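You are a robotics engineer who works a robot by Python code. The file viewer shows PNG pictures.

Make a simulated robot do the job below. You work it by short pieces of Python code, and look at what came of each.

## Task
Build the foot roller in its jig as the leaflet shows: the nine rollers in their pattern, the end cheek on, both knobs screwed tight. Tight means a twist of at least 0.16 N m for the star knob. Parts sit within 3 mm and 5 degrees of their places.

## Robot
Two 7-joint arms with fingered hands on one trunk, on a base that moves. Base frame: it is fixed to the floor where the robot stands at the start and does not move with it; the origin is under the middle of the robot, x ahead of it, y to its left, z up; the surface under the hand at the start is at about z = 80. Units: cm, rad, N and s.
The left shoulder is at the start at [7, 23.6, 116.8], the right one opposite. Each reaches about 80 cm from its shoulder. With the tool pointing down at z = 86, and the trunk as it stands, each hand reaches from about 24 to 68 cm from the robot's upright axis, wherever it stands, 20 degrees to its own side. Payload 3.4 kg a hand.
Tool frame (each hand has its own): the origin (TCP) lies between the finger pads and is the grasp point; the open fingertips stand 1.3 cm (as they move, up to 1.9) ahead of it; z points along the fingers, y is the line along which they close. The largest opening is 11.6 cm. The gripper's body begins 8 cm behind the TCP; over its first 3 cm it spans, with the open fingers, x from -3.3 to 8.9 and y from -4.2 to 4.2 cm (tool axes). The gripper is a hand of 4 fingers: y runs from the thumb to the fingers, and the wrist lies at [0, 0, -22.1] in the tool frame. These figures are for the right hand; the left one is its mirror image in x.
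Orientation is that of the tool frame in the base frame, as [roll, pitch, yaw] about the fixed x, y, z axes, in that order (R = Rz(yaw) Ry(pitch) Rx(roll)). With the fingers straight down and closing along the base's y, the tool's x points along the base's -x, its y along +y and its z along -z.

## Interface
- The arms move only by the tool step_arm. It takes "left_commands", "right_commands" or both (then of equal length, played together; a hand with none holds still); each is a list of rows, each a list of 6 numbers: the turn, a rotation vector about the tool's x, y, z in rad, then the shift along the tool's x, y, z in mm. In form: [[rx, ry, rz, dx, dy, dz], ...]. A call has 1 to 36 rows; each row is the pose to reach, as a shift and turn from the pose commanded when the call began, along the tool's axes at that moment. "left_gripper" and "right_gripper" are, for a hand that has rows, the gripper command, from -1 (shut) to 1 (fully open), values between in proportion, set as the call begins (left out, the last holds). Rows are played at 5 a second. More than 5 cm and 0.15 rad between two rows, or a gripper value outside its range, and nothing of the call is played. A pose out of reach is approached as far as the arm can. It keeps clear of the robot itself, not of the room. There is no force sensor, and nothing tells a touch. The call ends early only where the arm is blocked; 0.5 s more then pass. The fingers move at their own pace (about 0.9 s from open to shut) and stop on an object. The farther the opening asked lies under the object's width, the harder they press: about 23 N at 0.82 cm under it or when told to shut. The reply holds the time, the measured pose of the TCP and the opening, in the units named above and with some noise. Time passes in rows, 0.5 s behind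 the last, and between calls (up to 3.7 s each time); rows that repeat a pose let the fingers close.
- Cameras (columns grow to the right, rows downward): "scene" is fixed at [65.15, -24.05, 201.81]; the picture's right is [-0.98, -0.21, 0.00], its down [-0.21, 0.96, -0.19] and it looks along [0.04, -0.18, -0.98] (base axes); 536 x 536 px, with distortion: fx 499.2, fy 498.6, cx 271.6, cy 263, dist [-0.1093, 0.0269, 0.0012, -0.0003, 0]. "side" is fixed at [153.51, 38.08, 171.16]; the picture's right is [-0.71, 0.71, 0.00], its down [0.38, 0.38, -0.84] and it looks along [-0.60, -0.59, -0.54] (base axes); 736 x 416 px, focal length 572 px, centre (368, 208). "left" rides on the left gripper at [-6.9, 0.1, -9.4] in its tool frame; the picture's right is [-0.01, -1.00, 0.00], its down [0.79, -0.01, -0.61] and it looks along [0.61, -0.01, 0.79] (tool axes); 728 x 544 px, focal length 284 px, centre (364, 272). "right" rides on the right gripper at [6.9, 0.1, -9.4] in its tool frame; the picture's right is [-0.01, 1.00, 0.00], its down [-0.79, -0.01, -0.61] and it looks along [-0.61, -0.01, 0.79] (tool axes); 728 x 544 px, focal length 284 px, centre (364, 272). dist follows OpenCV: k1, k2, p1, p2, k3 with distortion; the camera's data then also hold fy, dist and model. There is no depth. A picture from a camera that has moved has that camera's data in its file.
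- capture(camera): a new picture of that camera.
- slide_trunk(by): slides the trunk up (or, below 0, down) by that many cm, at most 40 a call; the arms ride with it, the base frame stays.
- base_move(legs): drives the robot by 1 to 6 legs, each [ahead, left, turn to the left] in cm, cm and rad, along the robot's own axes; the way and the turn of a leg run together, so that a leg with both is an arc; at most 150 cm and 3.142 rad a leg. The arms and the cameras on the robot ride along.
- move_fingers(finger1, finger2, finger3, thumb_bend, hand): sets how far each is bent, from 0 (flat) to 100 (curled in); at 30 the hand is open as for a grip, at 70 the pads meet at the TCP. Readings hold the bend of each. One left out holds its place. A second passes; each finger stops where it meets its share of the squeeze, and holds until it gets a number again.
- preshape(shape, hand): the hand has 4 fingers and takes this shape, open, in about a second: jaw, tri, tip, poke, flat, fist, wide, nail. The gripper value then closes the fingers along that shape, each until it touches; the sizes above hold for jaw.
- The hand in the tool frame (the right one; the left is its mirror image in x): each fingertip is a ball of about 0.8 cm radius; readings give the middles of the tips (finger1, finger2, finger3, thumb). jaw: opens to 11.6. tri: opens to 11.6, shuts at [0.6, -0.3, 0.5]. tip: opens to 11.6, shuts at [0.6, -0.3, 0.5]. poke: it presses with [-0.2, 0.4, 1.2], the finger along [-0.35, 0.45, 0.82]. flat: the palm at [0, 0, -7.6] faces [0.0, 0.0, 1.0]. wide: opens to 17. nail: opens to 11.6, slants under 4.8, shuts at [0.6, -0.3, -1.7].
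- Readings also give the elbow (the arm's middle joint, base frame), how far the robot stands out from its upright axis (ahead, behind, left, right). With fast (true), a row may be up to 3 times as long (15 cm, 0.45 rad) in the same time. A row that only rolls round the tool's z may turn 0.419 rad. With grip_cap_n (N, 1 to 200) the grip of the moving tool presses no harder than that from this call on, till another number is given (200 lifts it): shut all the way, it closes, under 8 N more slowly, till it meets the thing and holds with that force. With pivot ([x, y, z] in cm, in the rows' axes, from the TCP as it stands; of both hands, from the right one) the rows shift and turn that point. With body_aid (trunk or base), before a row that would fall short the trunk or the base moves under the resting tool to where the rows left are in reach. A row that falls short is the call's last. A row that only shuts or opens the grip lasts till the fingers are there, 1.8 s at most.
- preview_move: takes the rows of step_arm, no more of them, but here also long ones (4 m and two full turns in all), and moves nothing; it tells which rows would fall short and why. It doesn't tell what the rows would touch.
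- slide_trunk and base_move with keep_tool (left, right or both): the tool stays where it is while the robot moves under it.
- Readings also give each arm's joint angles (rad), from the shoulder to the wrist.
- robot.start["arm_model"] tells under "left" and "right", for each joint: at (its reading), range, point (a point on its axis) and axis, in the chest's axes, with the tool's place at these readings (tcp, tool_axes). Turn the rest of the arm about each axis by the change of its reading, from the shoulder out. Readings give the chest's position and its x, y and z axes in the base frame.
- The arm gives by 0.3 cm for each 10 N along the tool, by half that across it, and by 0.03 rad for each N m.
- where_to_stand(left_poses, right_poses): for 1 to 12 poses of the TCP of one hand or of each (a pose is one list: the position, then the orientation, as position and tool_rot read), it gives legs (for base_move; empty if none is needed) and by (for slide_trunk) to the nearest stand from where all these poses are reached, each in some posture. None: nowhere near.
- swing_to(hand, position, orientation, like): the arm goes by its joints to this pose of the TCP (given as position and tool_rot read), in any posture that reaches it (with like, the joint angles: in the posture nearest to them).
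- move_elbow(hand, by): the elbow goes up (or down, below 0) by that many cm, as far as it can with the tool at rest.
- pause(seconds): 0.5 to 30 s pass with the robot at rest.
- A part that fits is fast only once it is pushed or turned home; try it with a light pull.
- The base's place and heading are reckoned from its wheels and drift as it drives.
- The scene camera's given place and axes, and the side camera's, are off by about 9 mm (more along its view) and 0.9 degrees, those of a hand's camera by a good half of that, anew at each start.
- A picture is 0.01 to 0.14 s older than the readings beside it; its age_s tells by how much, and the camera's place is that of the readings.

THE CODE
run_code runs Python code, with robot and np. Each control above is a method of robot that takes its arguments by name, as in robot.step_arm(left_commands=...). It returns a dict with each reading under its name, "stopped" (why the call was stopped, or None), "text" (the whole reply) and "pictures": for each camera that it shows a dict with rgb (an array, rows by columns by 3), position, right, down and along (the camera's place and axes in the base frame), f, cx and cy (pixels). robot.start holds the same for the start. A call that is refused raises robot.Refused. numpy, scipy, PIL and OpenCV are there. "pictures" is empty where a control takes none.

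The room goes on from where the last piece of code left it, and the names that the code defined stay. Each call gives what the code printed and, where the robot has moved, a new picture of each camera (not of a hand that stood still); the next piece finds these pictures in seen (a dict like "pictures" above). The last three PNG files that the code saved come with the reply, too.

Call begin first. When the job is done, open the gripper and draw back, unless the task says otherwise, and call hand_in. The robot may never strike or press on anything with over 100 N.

Request:
begin()

```text
The code runs in /workdir/runs/start0.
clock: 0.0
left_position: [47.58, -3.09, 113.33]
left_tool_rot: [3.14, 0.001, 3.142]
left_grip_width: 11.57
left_shape: jaw
left_bend: [30.0, 30.0, 30.0, 30.0]
left_fingertips: [[-1.91, 6.54, 0.55], [1.87, 6.53, 0.55], [1.78, -6.59, 0.49], [-1.87, -6.62, 0.56]]
left_joint angles: [1.855, 0.044, -1.34, 1.136, -1.405, 1.902, -0.417]
left_elbow: [33.25, 22.06, 125.21]
right_position: [7.73, -59.18, 105.31]
right_tool_rot: [3.14, -0.003, 3.142]
right_grip_width: 11.59
right_shape: jaw
right_bend: [30.0, 30.0, 30.0, 30.0]
right_fingertips: [[1.9, 6.58, 0.48], [-1.85, 6.59, 0.48], [-1.89, -6.67, 0.53], [1.9, -6.6, 0.49]]
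right_joint angles: [1.97, 0.412, 1.262, 1.958, 1.183, 1.557, -0.855]
right_elbow: [28.62, -36.97, 126.78]
trunk travel left (down, up): [-67.5, 26.5]
robot x, y, heading: [-0.21, 0.16, 0.001]
stands out: [57.1, 26.3, 29.3, 66.8]
chest position: [0.35, -0.14, 116.84]
chest axes: [[1.0, 0.0, -0.0024], [0.0, 1.0, 0.0017], [0.0024, -0.0017, 1.0]]
at 0 s; pictures: scene, right, left, side
```

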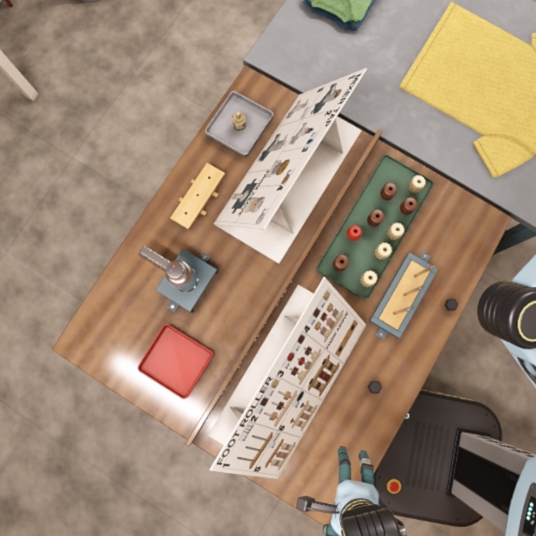

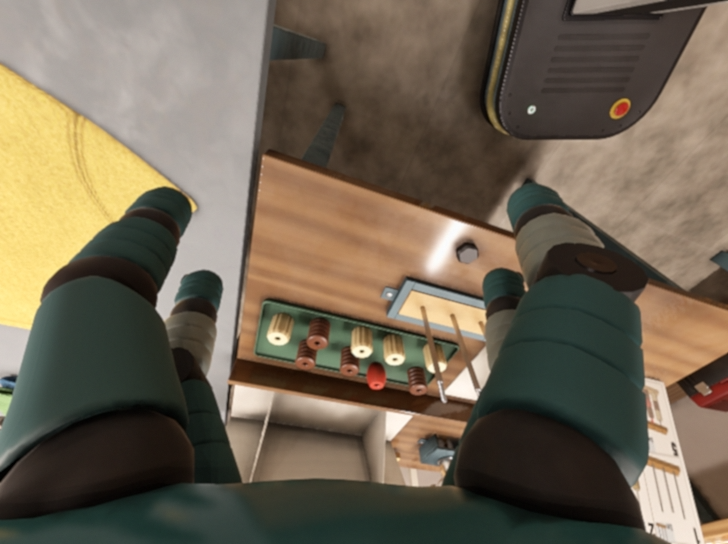

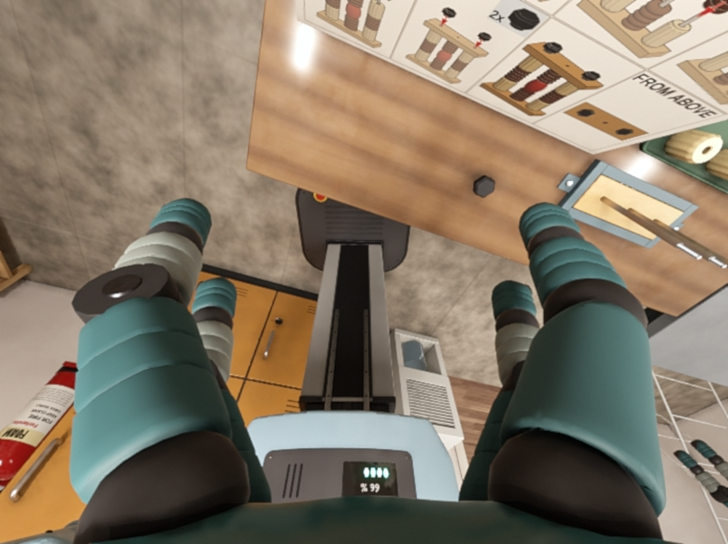

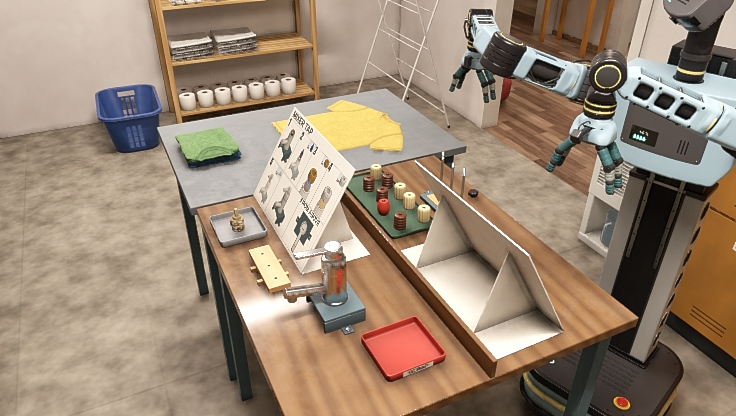

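```python
from PIL import Image
import cv2, json
S=robot.start
print(S.keys())
for k,p in S['pictures'].items():
    print(k,{a:(b if a!='rgb' else b.shape) for a,b in p.items()})
print(S['arm_model'])
def crop(p,box,s,name):
    im=Image.fromarray(p['rgb'] if isinstance(p,dict) else p).crop(box)
    im=im.resize((int(im.width*s),int(im.height*s)),Image.LANCZOS); im.save(name)
P=S['pictures']
crop(P['scene'],(190,250,400,500),4.5,'a.png')
crop(P['scene'],(300,130,480,410),4,'b.png')
crop(P['left'],(280,0,728,280),2.5,'c.png')
```

```text
dict_keys(['stopped', 'text', 'clock', 'left_position', 'left_tool_rot', 'left_grip_width', 'left_shape', 'left_bend', 'left_fingertips', 'left_joint angles', 'left_elbow', 'right_position', 'right_tool_rot', 'right_grip_width', 'right_shape', 'right_bend', 'right_fingertips', 'right_joint angles', 'right_elbow', 'trunk travel left (down, up)', 'robot x, y, heading', 'stands out', 'chest position', 'chest axes', 'pictures', 'arm_model'])
scene {'position': array([ 65.15, -24.05, 201.81]), 'right': array([-0.977 , -0.2132,  0.    ]), 'down': array([-0.2094,  0.9597, -0.1874]), 'along': array([ 0.04  , -0.1831, -0.9823]), 'f': 499.2, 'cx': 271.6, 'cy': 263.0, 'fy': 498.6, 'dist': array([-0.1093,  0.0269,  0.0012, -0.0003,  0.    ]), 'model': 'radial', 'age_s': 0.031, 'rgb': (536, 536, 3)}
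right {'position': array([  1.08, -59.02, 114.75]), 'right': array([8.1e-03, 1.0e+00, 8.0e-04]), 'down': array([ 0.7947, -0.0069,  0.6069]), 'along': array([ 0.6069, -0.0044, -0.7947]), 'f': 284.5, 'cx': 364.0, 'cy': 272.0, 'age_s': 0.017, 'rgb': (544, 728, 3)}
left {'position': array([ 54.46,  -3.07, 122.85]), 'right': array([ 0.0096, -1.    , -0.002 ]), 'down': array([-0.7945, -0.0089,  0.6071]), 'along': array([-0.6071, -0.0042, -0.7946]), 'f': 284.5, 'cx': 364.0, 'cy': 272.0, 'age_s': 0.041, 'rgb': (544, 728, 3)}
side {'position': array([153.51,  38.08, 171.16]), 'right': array([-0.7052,  0.709 ,  0.    ]), 'down': array([ 0.381 ,  0.3789, -0.8434]), 'along': array([-0.5979, -0.5948, -0.5373]), 'f': 571.5, 'cx': 368.0, 'cy': 208.0, 'age_s': 0.047, 'rgb': (416, 736, 3)}
{'left': {'at': [1.85563, 0.04311, -1.34094, 1.13621, -1.40482, 1.90293, -0.41661], 'range': [[-1.15192, 2.96706], [-0.40143, 2.56563], [-2.56563, 2.56563], [0.03491, 2.51327], [-2.86234, 2.86234], [-2.00713, 2.00713], [-3.00197, 3.00197]], 'point': [[6.72, 17.12, 0.0], [6.72, 23.81, -0.02], [14.59, 24.17, 2.31], [32.86, 22.21, 8.39], [39.08, 15.11, 12.05], [46.95, -2.71, 18.85], [46.98, -2.73, 13.35]], 'axis': [[0.0, -1.0, 0.0017], [-0.2833, 0.0016, 0.959], [-0.9581, -0.0435, -0.2829], [0.2852, -0.2293, -0.9306], [-0.3813, 0.8637, -0.3296], [0.9144, 0.4048, 0.0031], [-0.0044, 0.0023, 1.0]], 'slides': [False, False, False, False, False, False, False], 'tcp': [47.05, -2.76, -3.29], 'tool_axes': [[-1.0, -0.0002, -0.0044], [-0.0002, 1.0, -0.0023], [0.0044, -0.0023, -1.0]]}, 'right': {'at': [1.97048, 0.41277, 1.26257, 1.95826, 1.18298, 1.55753, -0.85469], 'range': [[-1.15192, 2.96706], [-0.40143, 2.56563], [-2.56563, 2.56563], [0.03491, 2.51327], [-2.86234, 2.86234], [-2.00713, 2.00713], [-3.00197, 3.00197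]], 'point': [[6.72, -16.72, 0.05], [6.72, -23.41, 0.07], [13.64, -26.69, 3.01], [28.43, -36.86, 10.26], [22.83, -45.25, 11.22], [7.27, -58.8, 10.92], [7.29, -58.81, 5.42]], 'axis': [[0.0, -1.0, 0.0017], [0.3913, -0.0016, -0.9202], [0.843, -0.4005, 0.3592], [0.2609, -0.2795, -0.924], [-0.7542, -0.6565, -0.0143], [0.6565, -0.7543, 0.0043], [0.0037, -0.0025, -1.0]], 'slides': [False, False, False, False, False, False, False], 'tcp': [7.35, -58.86, -11.22], 'tool_axes': [[-1.0, -0.0001, -0.0037], [-0.0001, 1.0, -0.0025], [0.0037, -0.0025, -1.0]]}}
at 0 s; pictures: a.png, b.png, c.png
```

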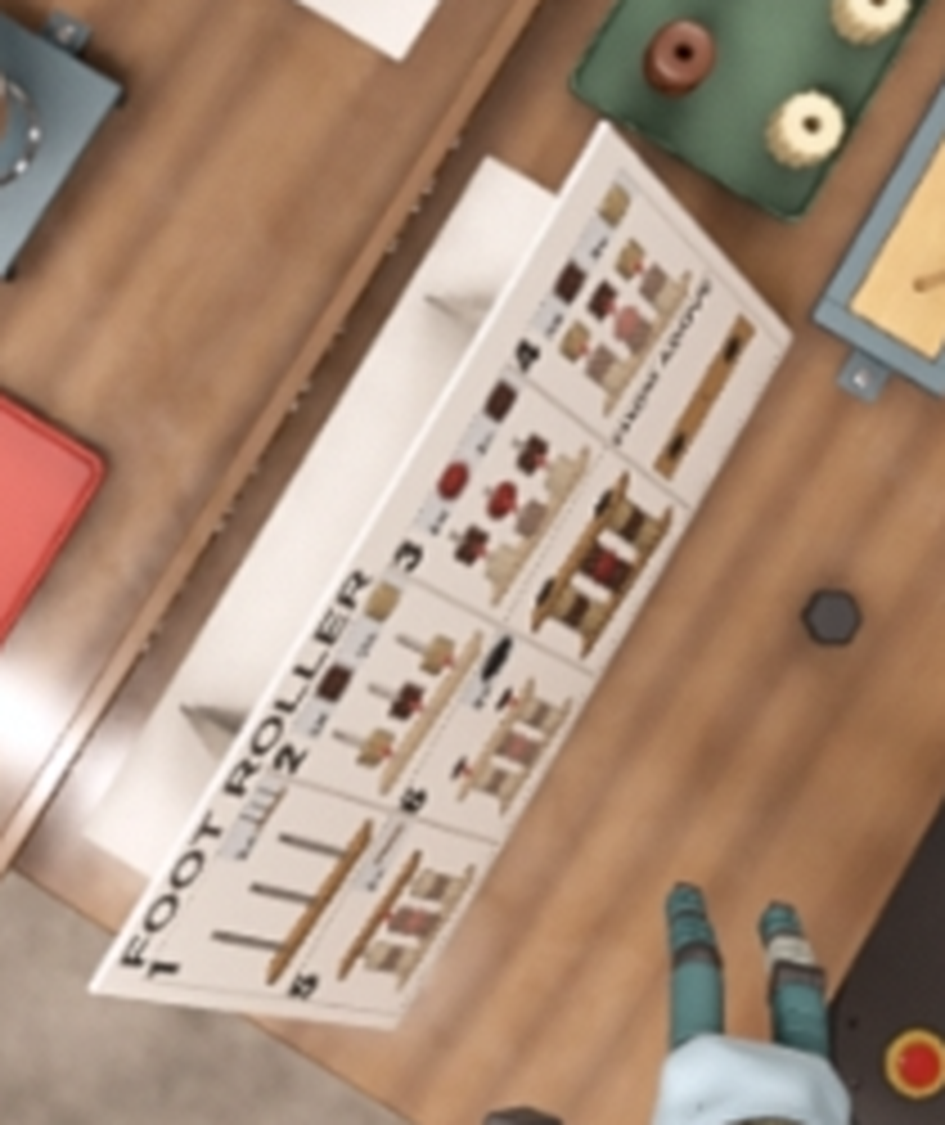

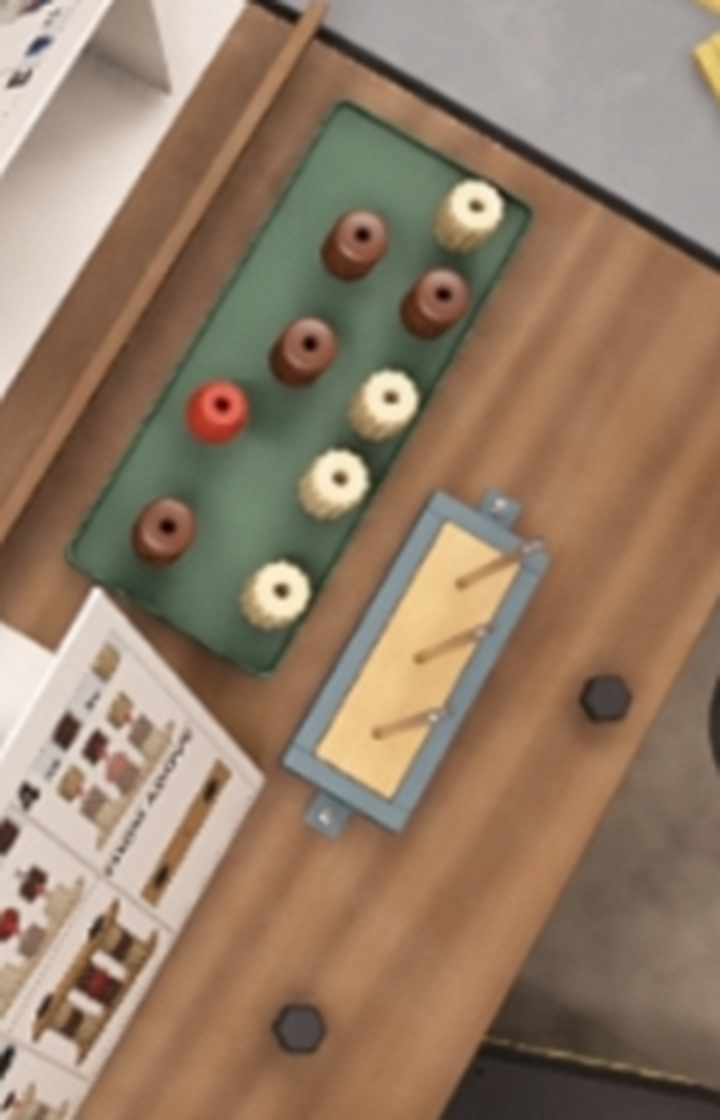

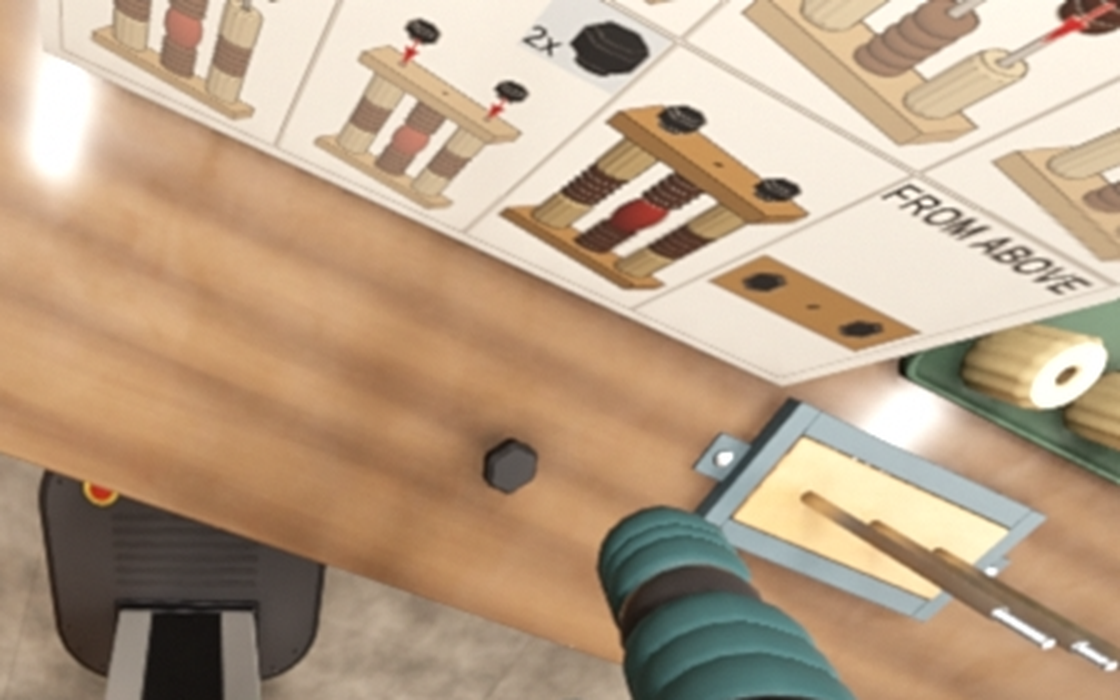

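```python
from scipy.spatial.transform import Rotation as Rot
np.set_printoptions(precision=3,suppress=True,linewidth=160)
def ray(p,u,v):
    if 'dist' in p and p['dist'] is not None:
        K=np.array([[p['f'],0,p['cx']],[0,p.get('fy',p['f']),p['cy']],[0,0,1]])
        x,y=cv2.undistortPoints(np.array([[[u,v]]],float),K,np.array(p['dist'])).ravel()
    else:
        x=(u-p['cx'])/p['f']; y=(v-p['cy'])/p['f']
    d=np.array(p['along'])+x*np.array(p['right'])+y*np.array(p['down'])
    return np.array(p['position'],float),d/np.linalg.norm(d)
def onz(p,u,v,z):
    o,d=ray(p,u,v); return o+d*(z-o[2])/d[2]
def proj(p,X):
    X=np.atleast_2d(np.array(X,float))-p['position']
    c=np.stack([X@p['right'],X@p['down'],X@p['along']],1)
    x=c[:,0]/c[:,2]; y=c[:,1]/c[:,2]
    if 'dist' in p:
        k1,k2,p1,p2,k3=p['dist']; r2=x*x+y*y; g=1+k1*r2+k2*r2*r2+k3*r2**3
        x,y=x*g+2*p1*x*y+p2*(r2+2*x*x), y*g+p1*(r2+2*y*y)+2*p2*x*y
    return np.stack([p['cx']+p['f']*x,p['cy']+p.get('fy',p['f'])*y],1)
def tri(obs):
    A=np.zeros((3,3));b=np.zeros(3);rs=[]
    for p,u,v in obs:
        o,d=ray(p,u,v);M=np.eye(3)-np.outer(d,d);A+=M;b+=M@o;rs.append((o,M))
    X=np.linalg.solve(A,b)
    return X,[float(np.linalg.norm(M@(X-o))) for o,M in rs]
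sc=P['scene'];sd=P['side']
for n,(u,v,z) in dict(c1=(52,350,80),c2=(245,65,80),c3=(512,218,80),c4=(370,536,80),cheek=(197,195,82),k1=(451,304,82),k2=(375,387,82),rod1=(415,276,82),rod2=(404.5,295,82),rod3=(394,313.5,82),divA=(379,131,84),divB=(190,444,84),lfL=(297,477,80),lfR=(366,324,80)).items():
    print(n,onz(sc,u,v,z))
print(tri([(sc,451,304),(sd,473,193),(P['right'],467,252)]))
print(tri([(sc,197,195),(sd,269,267)]))
print(tri([(sc,325,277),(sd,415,160)]))
print(tri([(sc,210,470),(sd,527,250)]))
print(tri([(sc,366,69),(sd,293,106)]))
print(tri([(sc,215,224),(sd,355,168)]))
crop(sc,(130,80,290,250),5,'a.png')
crop(sd,(190,90,500,350),4,'b.png')
crop(P['right'],(230,220,520,430),4,'c.png')
```

```text
c1 [118.239 -13.961  80.   ]
c2 [ 89.036 -99.303  80.   ]
c3 [ 11.635 -71.752  80.   ]
c4 [34.    11.465 80.   ]
cheek [ 92.126 -59.45   82.   ]
k1 [ 25.066 -45.774  82.   ]
k2 [ 39.864 -22.487  82.   ]
rod1 [ 34.959 -50.721  82.   ]
rod2 [ 36.74  -45.535  82.   ]
rod3 [ 38.499 -40.551  82.   ]
divA [ 50.376 -85.647  84.   ]
divB [79.162 -0.941 84.   ]
lfL [53.439  1.766 80.   ]
lfR [ 44.37  -36.851  80.   ]
(array([ 24.098, -45.225,  80.706]), [0.9477889659389627, 0.04827593811739263, 0.9118547818919651])
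(array([ 91.677, -58.906,  82.426]), [0.5126210086356275, 0.5126210086356549])
(array([ 58.158, -41.089, 106.411]), [0.30467211356766677, 0.30467211356767737])
(array([ 71.687,  -1.603, 107.05 ]), [0.18084315281705315, 0.1808431528170355])
(array([ 58.293, -87.396, 106.929]), [0.009877847210705764, 0.009877847210717947])
(array([ 79.016, -43.551, 112.169]), [2.625141936818514, 2.62514193681849])
at 0 s; pictures: a.png, b.png, c.png
```

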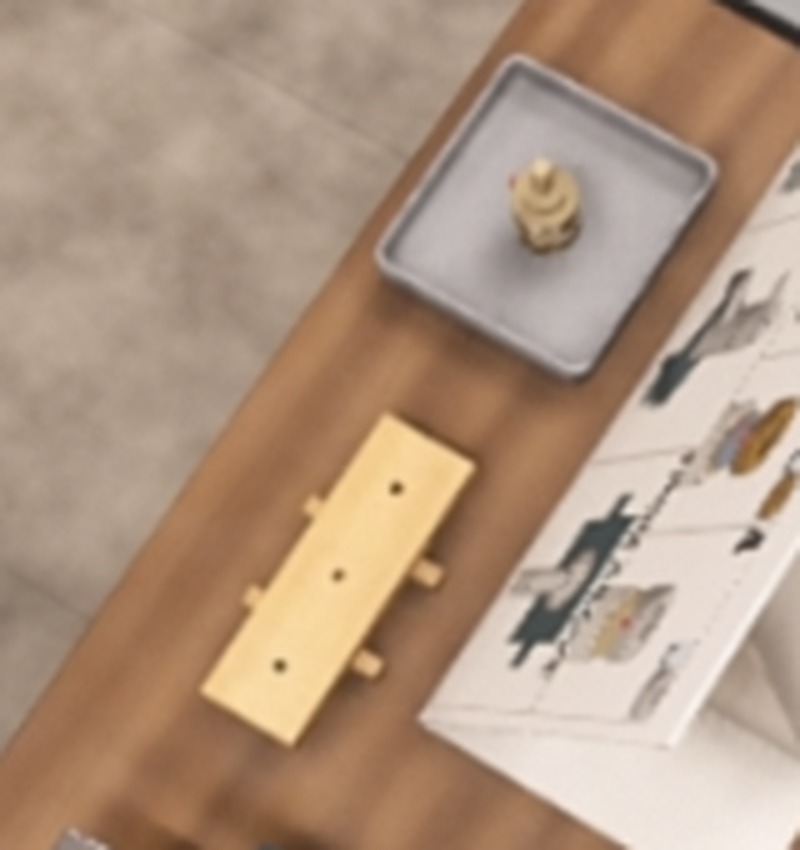

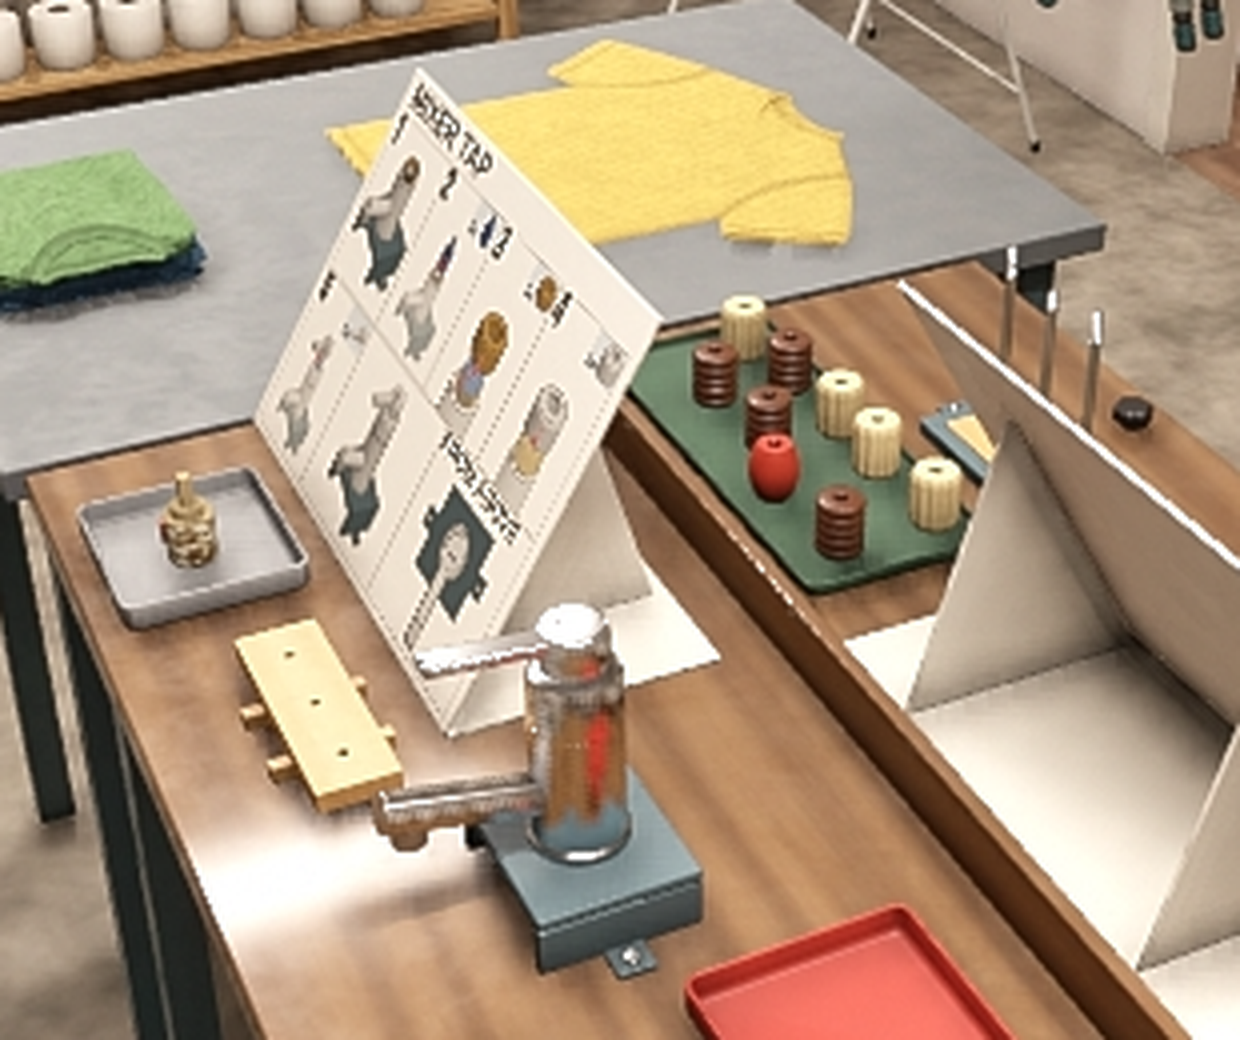

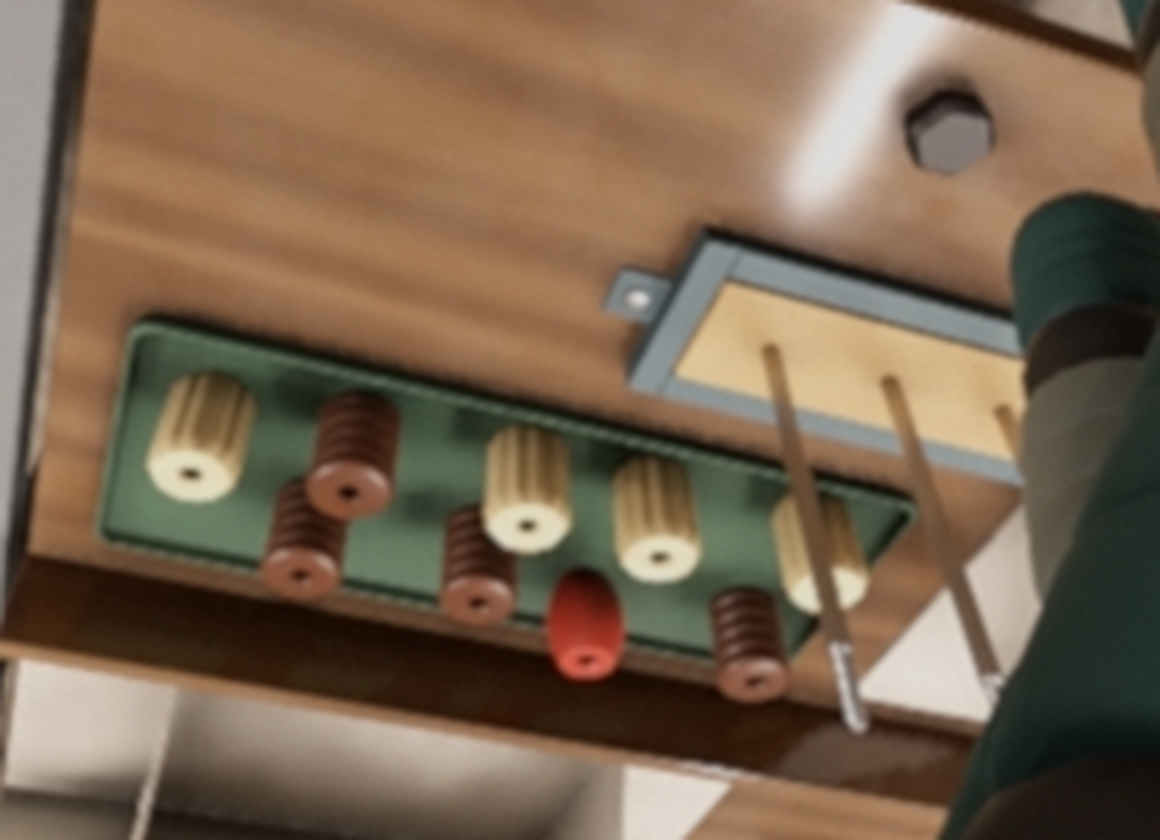

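```python
r=robot.capture(camera='right')
print(r.keys()); print(r['text'])
rs=[robot.capture(camera='right') for i in range(6)]
for r in rs: print(r.get('clock'),r.get('right_position'),r.get('right_tool_rot'),r['pictures']['right']['position'],r['pictures']['right']['along'])
for n,(u,v,z) in dict(leg=(37,98,0),basefront=(385,450,20),b2=(410,390,20),col=(460,435,25),t1=(243,60,80),t2=(536,228,80)).items(): print(n,onz(sc,u,v,z))
print(onz(P['right'],275,0,80),onz(P['right'],263,152,80),onz(P['right'],325,50,0),onz(P['right'],340,105,0))
```

```text
dict_keys(['stopped', 'text', 'taken', 'pictures'])
taken
None None None [  1.08 -59.02 114.75] [ 0.607 -0.004 -0.795]
None None None [  1.08 -59.02 114.75] [ 0.607 -0.004 -0.795]
None None None [  1.08 -59.02 114.75] [ 0.607 -0.004 -0.795]
None None None [  1.08 -59.02 114.75] [ 0.607 -0.004 -0.795]
None None None [  1.08 -59.02 114.75] [ 0.607 -0.004 -0.795]
None None None [  1.08 -59.02 114.75] [ 0.607 -0.004 -0.795]
leg [ 194.466 -113.989    0.   ]
basefront [19.159 -0.846 20.   ]
b2 [ 14.151 -23.191  20.   ]
col [ -4.557 -11.532  25.   ]
t1 [  89.932 -100.723   80.   ]
t2 [  4.913 -70.527  80.   ]
[ -2.847 -66.869  80.   ] [  9.969 -70.808  80.   ] [ -0.216 -71.333   0.   ] [ 15.011 -67.465   0.   ]
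at 0 s; pictures: none, as the robot has not moved
```

```python
ST={'last':robot.start}
def upd(r):
    if r.get('right_position') is not None: ST['last']=r
    if r.get('stopped'): print('STOPPED:',r['stopped'])
    return r
def RM(rpy): return Rot.from_euler('xyz',rpy).as_matrix()
def RPY(R): return Rot.from_matrix(R).as_euler('xyz')
def pose(h):
    r=ST['last']; return np.array(r[h+'_position'],float),RM(r[h+'_tool_rot'])
def Rz(a): return Rot.from_rotvec([0,0,a]).as_matrix()
RD=np.diag([-1.,1,-1])
def Rdown(yaw,pitch=0,roll=0): return Rz(yaw)@RD@Rot.from_rotvec([0,pitch,0]).as_matrix()@Rot.from_rotvec([roll,0,0]).as_matrix()
def mkrows(p0,R0,wps,step,astep):
    rows=[];pc,Rc=p0,R0
    for p,R in wps:
        p=np.array(p,float); R=Rc if R is None else R
        rv=Rot.from_matrix(Rc.T@R).as_rotvec()
        n=int(max(1,np.ceil(np.linalg.norm(p-pc)/step-1e-6),np.ceil(np.linalg.norm(rv)/astep-1e-6)))
        for i in range(1,n+1):
            pi=pc+(p-pc)*i/n; Ri=Rc@Rot.from_rotvec(rv*i/n).as_matrix()
            rows.append((pi,Ri))
        pc,Rc=p,R
    return rows
def rel(p0,R0,rows): return [[float(x) for x in list(Rot.from_matrix(R0.T@R).as_rotvec())+list(10*R0.T@(p-p0))] for p,R in rows]
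def path(h,wps,step=3.0,astep=0.12,grip=None,hold=0,show=True,**kw):
    p0,R0=pose(h)
    rows=mkrows(p0,R0,wps,step,astep); rows+= [rows[-1]]*hold
    while rows:
        ch,rows=rows[:36],rows[36:]
        a={h+'_commands':rel(p0,R0,ch)}
        if grip is not None: a[h+'_gripper']=float(grip)
        r=upd(robot.step_arm(**a,**kw)); p0,R0=ch[-1]
        if r['stopped']: break
    p,R=pose(h)
    if show: print(h,'at',p,'err',p-p0,'rerr',Rot.from_matrix(R@R0.T).as_rotvec(),'w',r[h+'_grip_width'])
    return r
def go(h,p,R=None,**kw): return path(h,[(p,R)],**kw)
def prev(h,wps):
    p0,R0=pose(h); rows=mkrows(p0,R0,wps,8,0.4)
    r=robot.preview_move(**{h+'_commands':rel(p0,R0,rows[:36])}); print(r['text']); return r
prev('left',[([42,20,113],Rdown(0)),([28,42,110],Rdown(0))])
```

```text
left hand would fall short: row 6, 7 (row 6: joint 6 at its end (1 is at the shoulder); short by 1.7 cm and 0.0 rad; another posture of the arm reaches the last pose; with body_aid the robot looks for a place from which the rows are in reach)
left fingertips at the last pose, as now bent (base frame): [[29.8, 48.7, 109.4], [26.0, 48.7, 109.4], [26.0, 35.5, 109.5], [29.8, 35.5, 109.5]]
at 0 s; pictures: scene, side
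```

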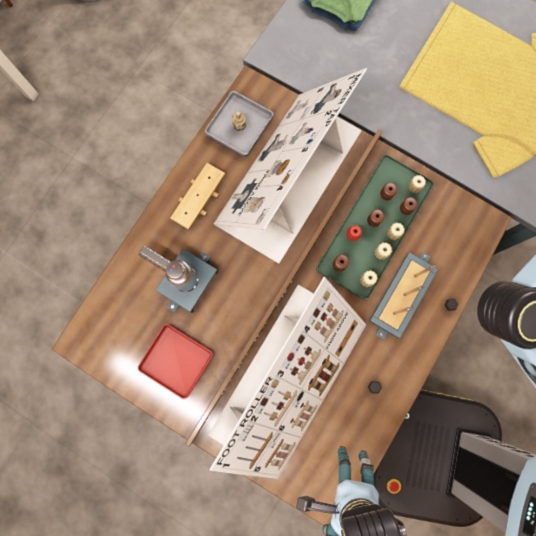

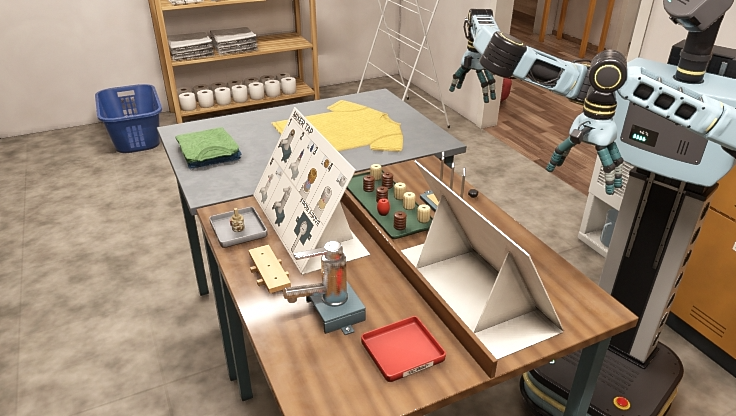

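```python
r=prev('left',[([44,15,110],Rdown(0)),([33,36,103],Rdown(0,0,0))])
if 'fall short' not in r['text']:
    r=path('left',[([44,15,110],Rdown(0)),([33,36,103],Rdown(0))],step=4)
    print(r['text'])
```

```text
every row is in reach
left fingertips at the last pose, as now bent (base frame): [[34.8, 42.7, 102.4], [31.0, 42.7, 102.5], [31.0, 29.5, 102.5], [34.8, 29.5, 102.5]]
left at [ 32.83  36.04 103.04] err [-0.17  0.04  0.04] rerr [0.002 0.001 0.   ] w 11.57
clock: 3.9
left_position: [32.83, 36.04, 103.04]
left_tool_rot: [3.14, -0.001, 3.142]
left_grip_width: 11.57
left_shape: jaw
left_bend: [30.0, 30.0, 30.0, 30.0]
left_fingertips: [[-1.91, 6.54, 0.55], [1.87, 6.53, 0.55], [1.78, -6.59, 0.49], [-1.87, -6.62, 0.56]]
left_joint angles: [1.817, 1.658, -1.497, 2.267, -1.379, 1.827, -0.937]
left_elbow: [7.6, 51.15, 116.95]
right_position: [7.84, -59.13, 105.36]
right_tool_rot: [3.14, -0.003, 3.142]
right_grip_width: 11.59
right_shape: jaw
right_bend: [30.0, 30.0, 30.0, 30.0]
right_fingertips: [[1.9, 6.58, 0.48], [-1.85, 6.59, 0.48], [-1.89, -6.67, 0.53], [1.9, -6.6, 0.49]]
right_joint angles: [1.97, 0.412, 1.262, 1.953, 1.18, 1.56, -0.85]
right_elbow: [28.82, -37.15, 126.85]
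left joints allow a turn about the tool's z of: [1.92, -3.84]
trunk travel left (down, up): [-67.5, 26.5]
robot x, y, heading: [-0.21, 0.16, 0.001]
stands out: [42.3, 26.3, 57.5, 66.7]
chest position: [0.16, 0.03, 116.65]
chest axes: [[1.0, 0.0, -0.0013], [0.0, 1.0, 0.0001], [0.0013, -0.0001, 1.0]]
at 4 s; pictures: scene, left, side
```

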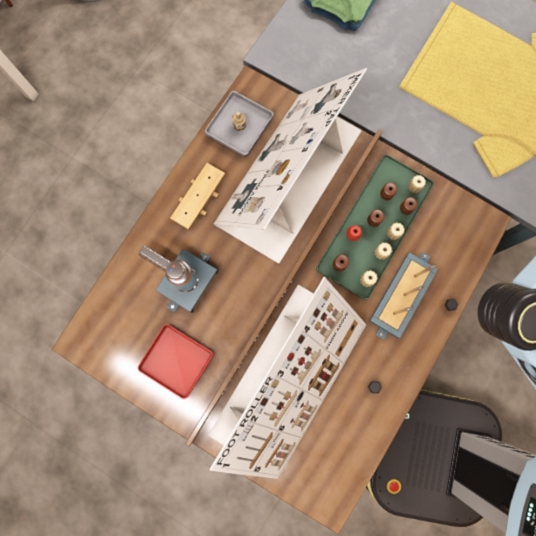

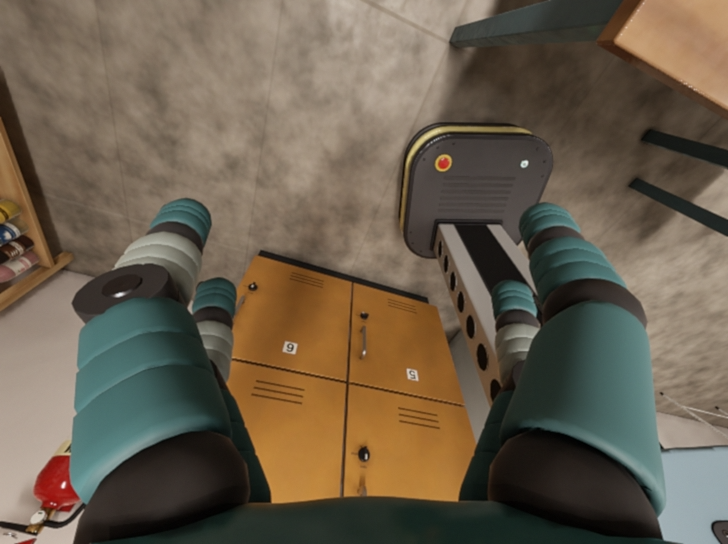

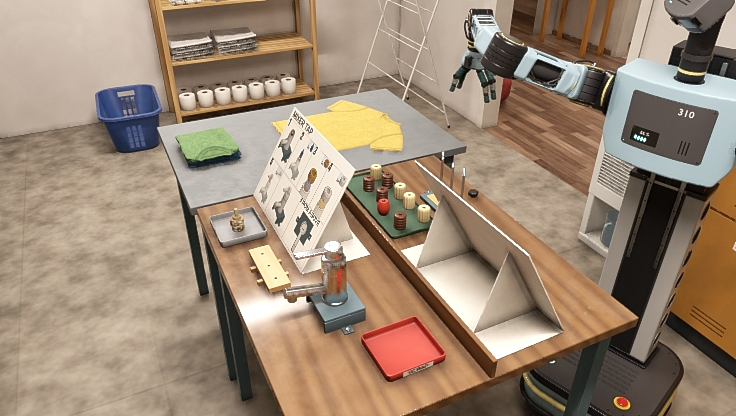

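```python
from scipy.optimize import least_squares
AM=robot.start['arm_model']
def fk(h,q):
    m=AM[h];R=np.eye(3);t=np.zeros(3);pts=[]
    for i in range(7):
        a=np.array(m['axis'][i]);a=a/np.linalg.norm(a);p=np.array(m['point'][i])
        pts.append(R@p+t)
        Ri=Rot.from_rotvec(a*(q[i]-m['at'][i])).as_matrix()
        t=R@(p-Ri@p)+t;R=R@Ri
    return R@np.array(m['tcp'])+t,R@np.array(m['tool_axes']).T,pts
def chest():
    r=ST['last'];return np.array(r['chest position']),np.array(r['chest axes']).T
def ik(h,p,R,q0,ch=None):
    c,C=ch or chest();pl=C.T@(np.array(p)-c);Rl=C.T@R
    rg=np.array(AM[h]['range']);q0=np.clip(q0,rg[:,0]+.06,rg[:,1]-.06)
    def f(q):
        a,B,_=fk(h,q);return np.r_[a-pl,30*Rot.from_matrix(B@Rl.T).as_rotvec(),0.05*(q-q0)]
    s=least_squares(f,q0,bounds=(rg[:,0]+.05,rg[:,1]-.05));return s.x,np.linalg.norm(s.fun[:6])
for h in ('left','right'):
    c,C=chest();a,B,_=fk(h,ST['last'][h+'_joint angles']);print(C@a+c,pose(h)[0])
L=seen['left']
for n,(u,v) in dict(lock1=(260,252),lock2=(428,300),leg=(452,42),leg2=(643,135),leg3=(632,184),shelf=(70,258),sh2=(0,110)).items(): print(n,onz(L,u,v,0))
L0=P['left']
for n,(u,v) in dict(ac1=(392,330),ac2=(437,337)).items(): print(n,onz(L0,u,v,0))
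TH=-0.33;U=np.array([np.cos(TH),np.sin(TH),0]);V=np.array([-np.sin(TH),np.cos(TH),0]);Z=np.array([0,0,1.])
def uv(p): return np.array([p@U,p@V,p[2]])
def xy(u,v,z): return u*U+v*V+z*Z
rp=dict(L1=(476,206),D1=(362,234),D2=(442,294),D3=(310,344),L2=(390,397),R=(221,404),L3=(339,479),D4=(168,527),L4=(282,591))
rsd=dict(L1=(744,302),D1=(715,348),D2=(790,334),D3=(769,392),L2=(841,376),R=(774,440),L3=(877,414),D4=(840,492),L4=(936,464))
rr=dict(L1=(190,474),D1=(300,575),D2=(349,493),D3=(478,603),L2=(527,526),R=(586,660),L3=(660,557),D4=(757,680))
for k in rp:
    o=[(sc,300+rp[k][0]/4-.5,130+rp[k][1]/4-.5),(sd,190+rsd[k][0]/4-.5,90+rsd[k][1]/4-.5)]
    if k in rr:o.append((P['right'],230+rr[k][0]/4-.5,220+rr[k][1]/4-.5))
    X,e=tri(o);print(k,uv(X),np.round(e,2),uv(onz(*o[0],85.3)))
for a,b in [((536,545),(1012,250)),((486,632),(1052,292)),((444,713),(1098,314))]:
    X,e=tri([(sc,300+a[0]/4-.5,130+a[1]/4-.5),(sd,190+b[0]/4-.5,90+b[1]/4-.5)]);print(uv(X),e)
```

```text
[ 32.54   36.309 103.065] [ 32.83  36.04 103.04]
[  7.579 -58.883 105.503] [  7.84 -59.13 105.36]
lock1 [-35.068  84.652   0.   ]
lock2 [-64.923   0.739   0.   ]
leg [42.966  9.304  0.   ]
leg2 [ 17.498 -65.317   0.   ]
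leg3 [ -0.555 -71.884   0.   ]
shelf [-39.598 176.676  -0.   ]
sh2 [ 22.903 162.532   0.   ]
ac1 [-86.166 -22.189  -0.   ]
ac2 [-92.673 -52.259   0.   ]
L1 [ 59.889 -57.513  84.584] [0.58 0.42 0.45] [ 60.494 -57.368  85.3  ]
D1 [ 65.202 -51.953  84.608] [0.59 0.36 0.46] [ 65.737 -51.959  85.3  ]
D2 [ 59.041 -51.165  84.627] [0.62 0.39 0.54] [ 59.655 -51.151  85.3  ]
D3 [ 64.592 -43.931  84.747] [0.59 0.31 0.52] [ 65.115 -44.045  85.3  ]
L2 [ 58.687 -43.566  84.734] [0.66 0.35 0.59] [ 59.324 -43.675  85.3  ]
R [ 67.4   -37.725  84.775] [0.62 0.29 0.54] [ 67.928 -37.904  85.3  ]
L3 [ 58.942 -37.441  84.754] [0.64 0.32 0.66] [ 59.554 -37.565  85.3  ]
D4 [ 66.407 -29.392  84.862] [0.62 0.24 0.69] [ 66.93  -29.648  85.3  ]
L4 [ 58.93  -29.624  85.276] [0.33 0.33] [ 59.196 -29.811  85.3  ]
[ 49.333 -36.218  96.929] [0.285192362558199, 0.2851923625581916]
[ 49.335 -30.858  96.083] [0.24196766668507333, 0.24196766668508246]
[ 49.304 -25.565  96.911] [0.3397791983314067, 0.33977919833140263]
at 4 s; pictures: none, as the robot has not moved
```

```python
r=upd(robot.slide_trunk(by=8));print(pose('right')[0],pose('left')[0])
w=[([20,-48,112],Rdown(0)),([30,-32,111],Rdown(0))]
r=prev('right',w)
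if 'fall short' not in r['text']:
    path('right',w,step=4)
    tgt=xy(9,-20,0);x0,y0,h0=ST['last']['robot x, y, heading']
    r=upd(robot.base_move(legs=[[0,0,TH-h0]]))
    x0,y0,h0=r['robot x, y, heading'];d=Rz(-h0)@(tgt-np.array([x0,y0,0]))
    r=upd(robot.base_move(legs=[[float(d[0]),float(d[1]),0]]))
    print(r['text'])
```

```text
[  7.93 -59.31 113.29] [ 32.74  36.09 110.98]
right hand would fall short: row 5, 6 (row 5: joint 2, 6 at its end (1 is at the shoulder); short by 4.6 cm and 0.0 rad; another posture of the arm reaches the last pose; with body_aid the robot looks for a place from which the rows are in reach)
right fingertips at the last pose, as now bent (base frame): [[27.9, -25.2, 110.7], [31.7, -25.2, 110.7], [31.7, -38.4, 110.7], [27.9, -38.4, 110.7]]
at 5 s; pictures: scene, right, left, side
```

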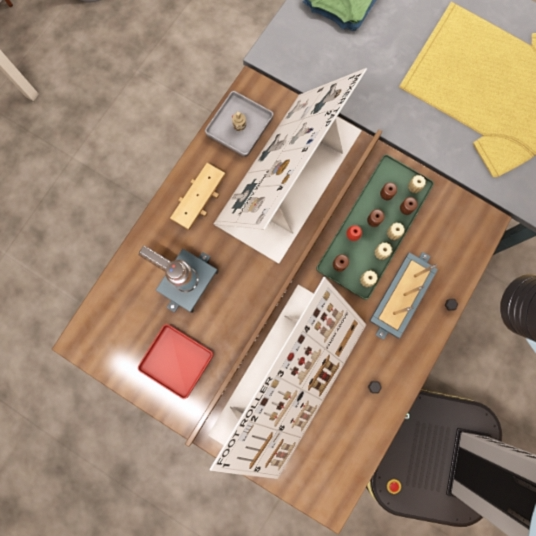

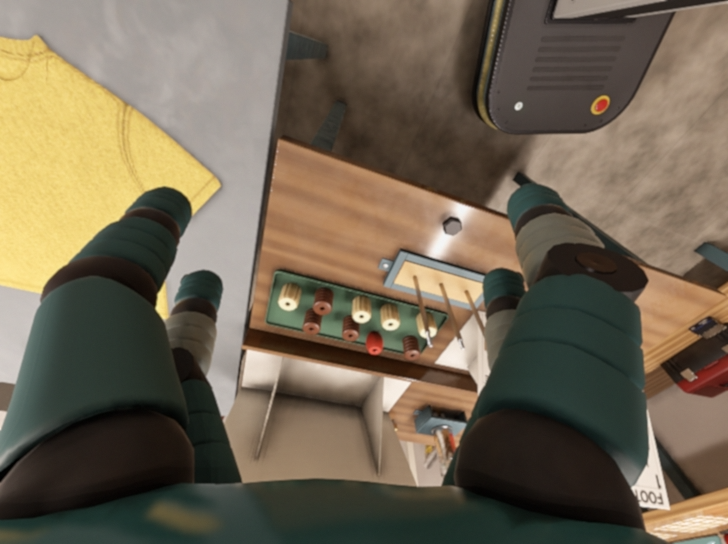

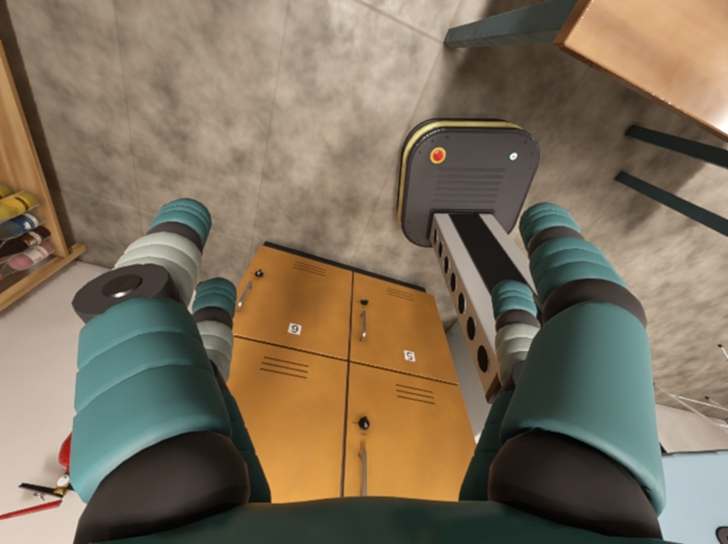

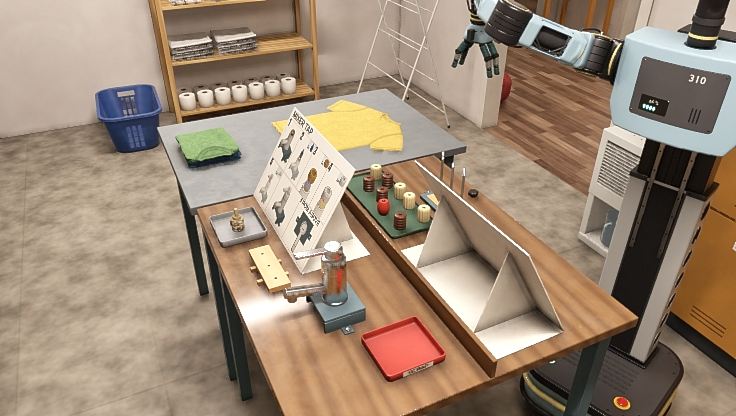

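```python
rng=np.random.default_rng(0)
rg=np.array(AM['right']['range'])
def margin(q): return np.minimum(q-rg[:,0],rg[:,1]-q)
def best(h,p,R,ch,n=12):
    out=[]
    for i in range(n):
        q,e=ik(h,p,R,rng.uniform(rg[:,0],rg[:,1]),ch)
        if e<0.2: out.append(q)
    return out
ch=(np.array([0,0,124.7]),np.eye(3))
for q in best('right',[40,-11,103],Rdown(0),ch,20): print(q,fk('right',q)[2][3],margin(q).min())
print()
for q in best('left',[40,11,103],Rdown(0),ch,10): print(q,fk('left',q)[2][3],margin(q).min())
```

```text
[ 2.451  0.312 -2.516  2.025 -0.849  0.848  2.579] [ 25.38  -30.155  19.104] 0.050000000000000266
[-1.079  2.516  1.057  2.024 -1.288  1.222  2.816] [ 28.179 -37.396  10.053] 0.05000000004137606
[ 1.058  0.607 -1.013  2.025 -1.857  1.957  2.815] [ 28.277 -37.027 -10.243] 0.050000000000009814
[ 1.058  0.607 -1.013  2.025  1.285 -1.957 -0.327] [ 28.274 -37.029 -10.246] 0.05000000000000249
[-1.079  2.516  1.057  2.024 -1.288  1.222  2.816] [ 28.177 -37.397  10.057] 0.05000000000002025
[-1.079  2.516  1.057  2.024 -1.288  1.222  2.816] [ 28.178 -37.396  10.054] 0.05000000000024718
[ 1.13   0.641 -1.092  2.025  1.336 -1.897 -0.31 ] [ 28.518 -37.731  -8.659] 0.10988541175934352
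[ 1.058  0.607 -1.013  2.025  1.285 -1.957 -0.327] [ 28.274 -37.029 -10.245] 0.050000000000000266
[ 1.058  0.607 -1.013  2.025  1.285 -1.957 -0.327] [ 28.274 -37.029 -10.246] 0.050000000000000266
[ 2.451  0.312 -2.516  2.025 -0.849  0.848  2.579] [ 25.38  -30.156  19.104] 0.050000000000000266

[ 1.068  0.595 -1.025  2.018  1.285 -1.957  2.823] [ 28.509  37.105 -10.255] 0.050000000000000266
[-1.102  2.516  1.084  2.022 -1.302  1.241 -0.313] [28.408 37.797  9.512] 0.050000000000000266
[ 1.068  0.596 -1.025  2.019 -1.856  1.957 -0.318] [ 28.501  37.125 -10.247] 0.050000000000000266
[-1.102  2.516  1.084  2.022  1.84  -1.241  2.828] [28.408 37.797  9.512] 0.050000000000000266
[-1.102  2.516  1.084  2.022 -1.302  1.241 -0.313] [28.408 37.797  9.512] 0.050000000000000266
at 5 s; pictures: none, as the robot has not moved
```

```python
q,e=ik('right',[25,-52,112],Rdown(0),np.array([1.7,1.5,-1.7,1.9,1.5,-1.7,-0.3]));print(q,e,fk('right',q)[2][3])
try:
    r=upd(robot.swing_to(hand='right',position=[25,-52,112],orientation=[float(x) for x in RPY(Rdown(0))],like=[float(x) for x in q]))
    print(r['text'])
except robot.Refused as ex: print(ex)
```

```text
[ 1.849  2.065 -1.45   2.052  1.626 -1.957 -1.58 ] 0.00018940511934179653 [ -3.415 -48.847  -2.447]
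it found no way there; nothing moved
at 5 s; pictures: scene, side
```

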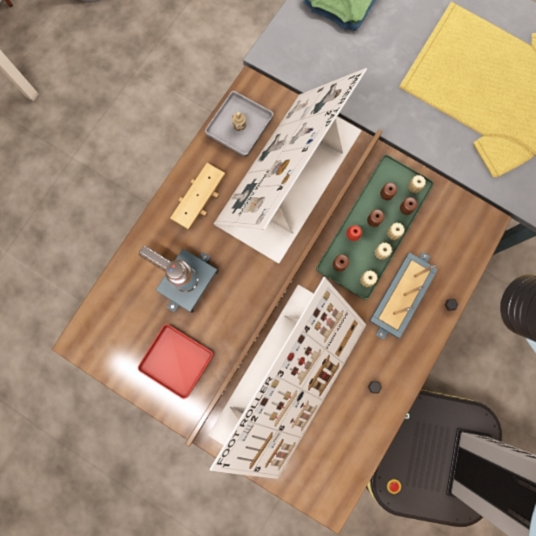

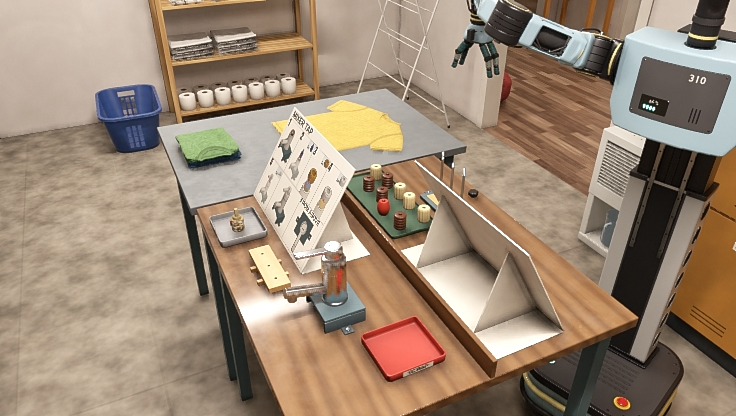

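```python
for n,(u,v) in dict(rack1=(448,127),rack2=(360,95),wall=(490,125),ac=(600,250),ac2=(578,238),bask=(135,150),shelf=(320,85)).items(): print(n,onz(sd,u,v,0))
qa=np.array(ST['last']['right_joint angles'])
QS=[qa,np.array([1.9,0.45,1.1,1.7,1.25,0.75,-.8]),np.array([1.7,0.5,0.7,1.5,1.3,0.15,-.8]),np.array([1.5,0.65,0.1,1.4,1.35,-0.15,-.8]),np.array([1.5,0.9,-0.6,1.4,1.4,-0.4,-.8]),np.array([1.6,1.2,-1.2,1.55,1.45,-0.9,-.8]),np.array([1.75,1.35,-1.6,1.8,1.5,-1.6,-.8])]
c,C=chest()
for q in QS:
    a,B,pts=fk('right',q);print(C@a+c,(C@B)[:,2],'elbow',C@pts[3]+c,'wrist',C@pts[5]+c)
```

```text
rack1 [-154.022 -186.953    0.   ]
rack2 [-152.912 -275.862    0.   ]
wall [-178.144 -167.602    0.   ]
ac [-91.021 -41.644   0.   ]
ac2 [-92.832 -54.445   0.   ]
bask [  21.245 -311.402    0.   ]
shelf [-145.084 -315.947    0.   ]
[  7.832 -58.966 113.536] [ 0. -0. -1.] elbow [ 28.879 -36.908 135.081] wrist [  7.828 -58.956 135.676]
[  0.103 -76.878 132.639] [-0.554 -0.691 -0.464] elbow [ 28.936 -37.597 133.939] wrist [ 12.372 -61.572 142.905]
[ 12.71  -72.328 166.101] [-0.416 -0.669  0.616] elbow [ 29.749 -38.14  130.261] wrist [ 21.906 -57.51  152.46 ]
[ 41.14  -49.115 176.652] [ 0.256 -0.081  0.963] elbow [ 28.86  -40.192 126.428] wrist [ 35.464 -47.32  155.327]
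[ 63.215 -32.225 159.488] [0.817 0.339 0.467] elbow [ 25.506 -43.831 126.182] wrist [ 45.128 -39.723 149.152]
[ 65.631 -36.286 127.797] [ 0.854  0.211 -0.475] elbow [ 19.482 -47.936 126.515] wrist [ 46.714 -40.949 138.313]
[ 47.473 -40.718 109.047] [ 0.155 -0.084 -0.984] elbow [ 15.778 -49.472 126.598] wrist [ 44.039 -38.848 130.839]
at 5 s; pictures: none, as the robot has not moved
```

```python
upd(robot.slide_trunk(by=10))
QS[-1]=np.array([1.75,1.55,-1.6,1.85,1.5,-1.55,-.8])
def swq(h,q):
    c,C=chest();a,B,_=fk(h,q)
    r=upd(robot.swing_to(hand=h,position=[float(x) for x in C@a+c],orientation=[float(x) for x in RPY(C@B)],like=[float(x) for x in q]))
    print(r[h+'_position'],r[h+'_joint angles']);return r
for q in QS[1:]:
    try: r=swq('right',q)
    except robot.Refused as ex: print(ex);break
    if r['stopped']:break
```

```text
[0.04, -77.03, 142.53] [1.922, 0.443, 1.1, 1.703, 1.234, 0.735, -0.801]
[12.44, -72.23, 175.79] [2.576, 0.03, 1.494, 1.515, 1.154, -0.754, -1.737]
it found no way there; nothing moved
at 12 s; pictures: scene, right, left, side
```

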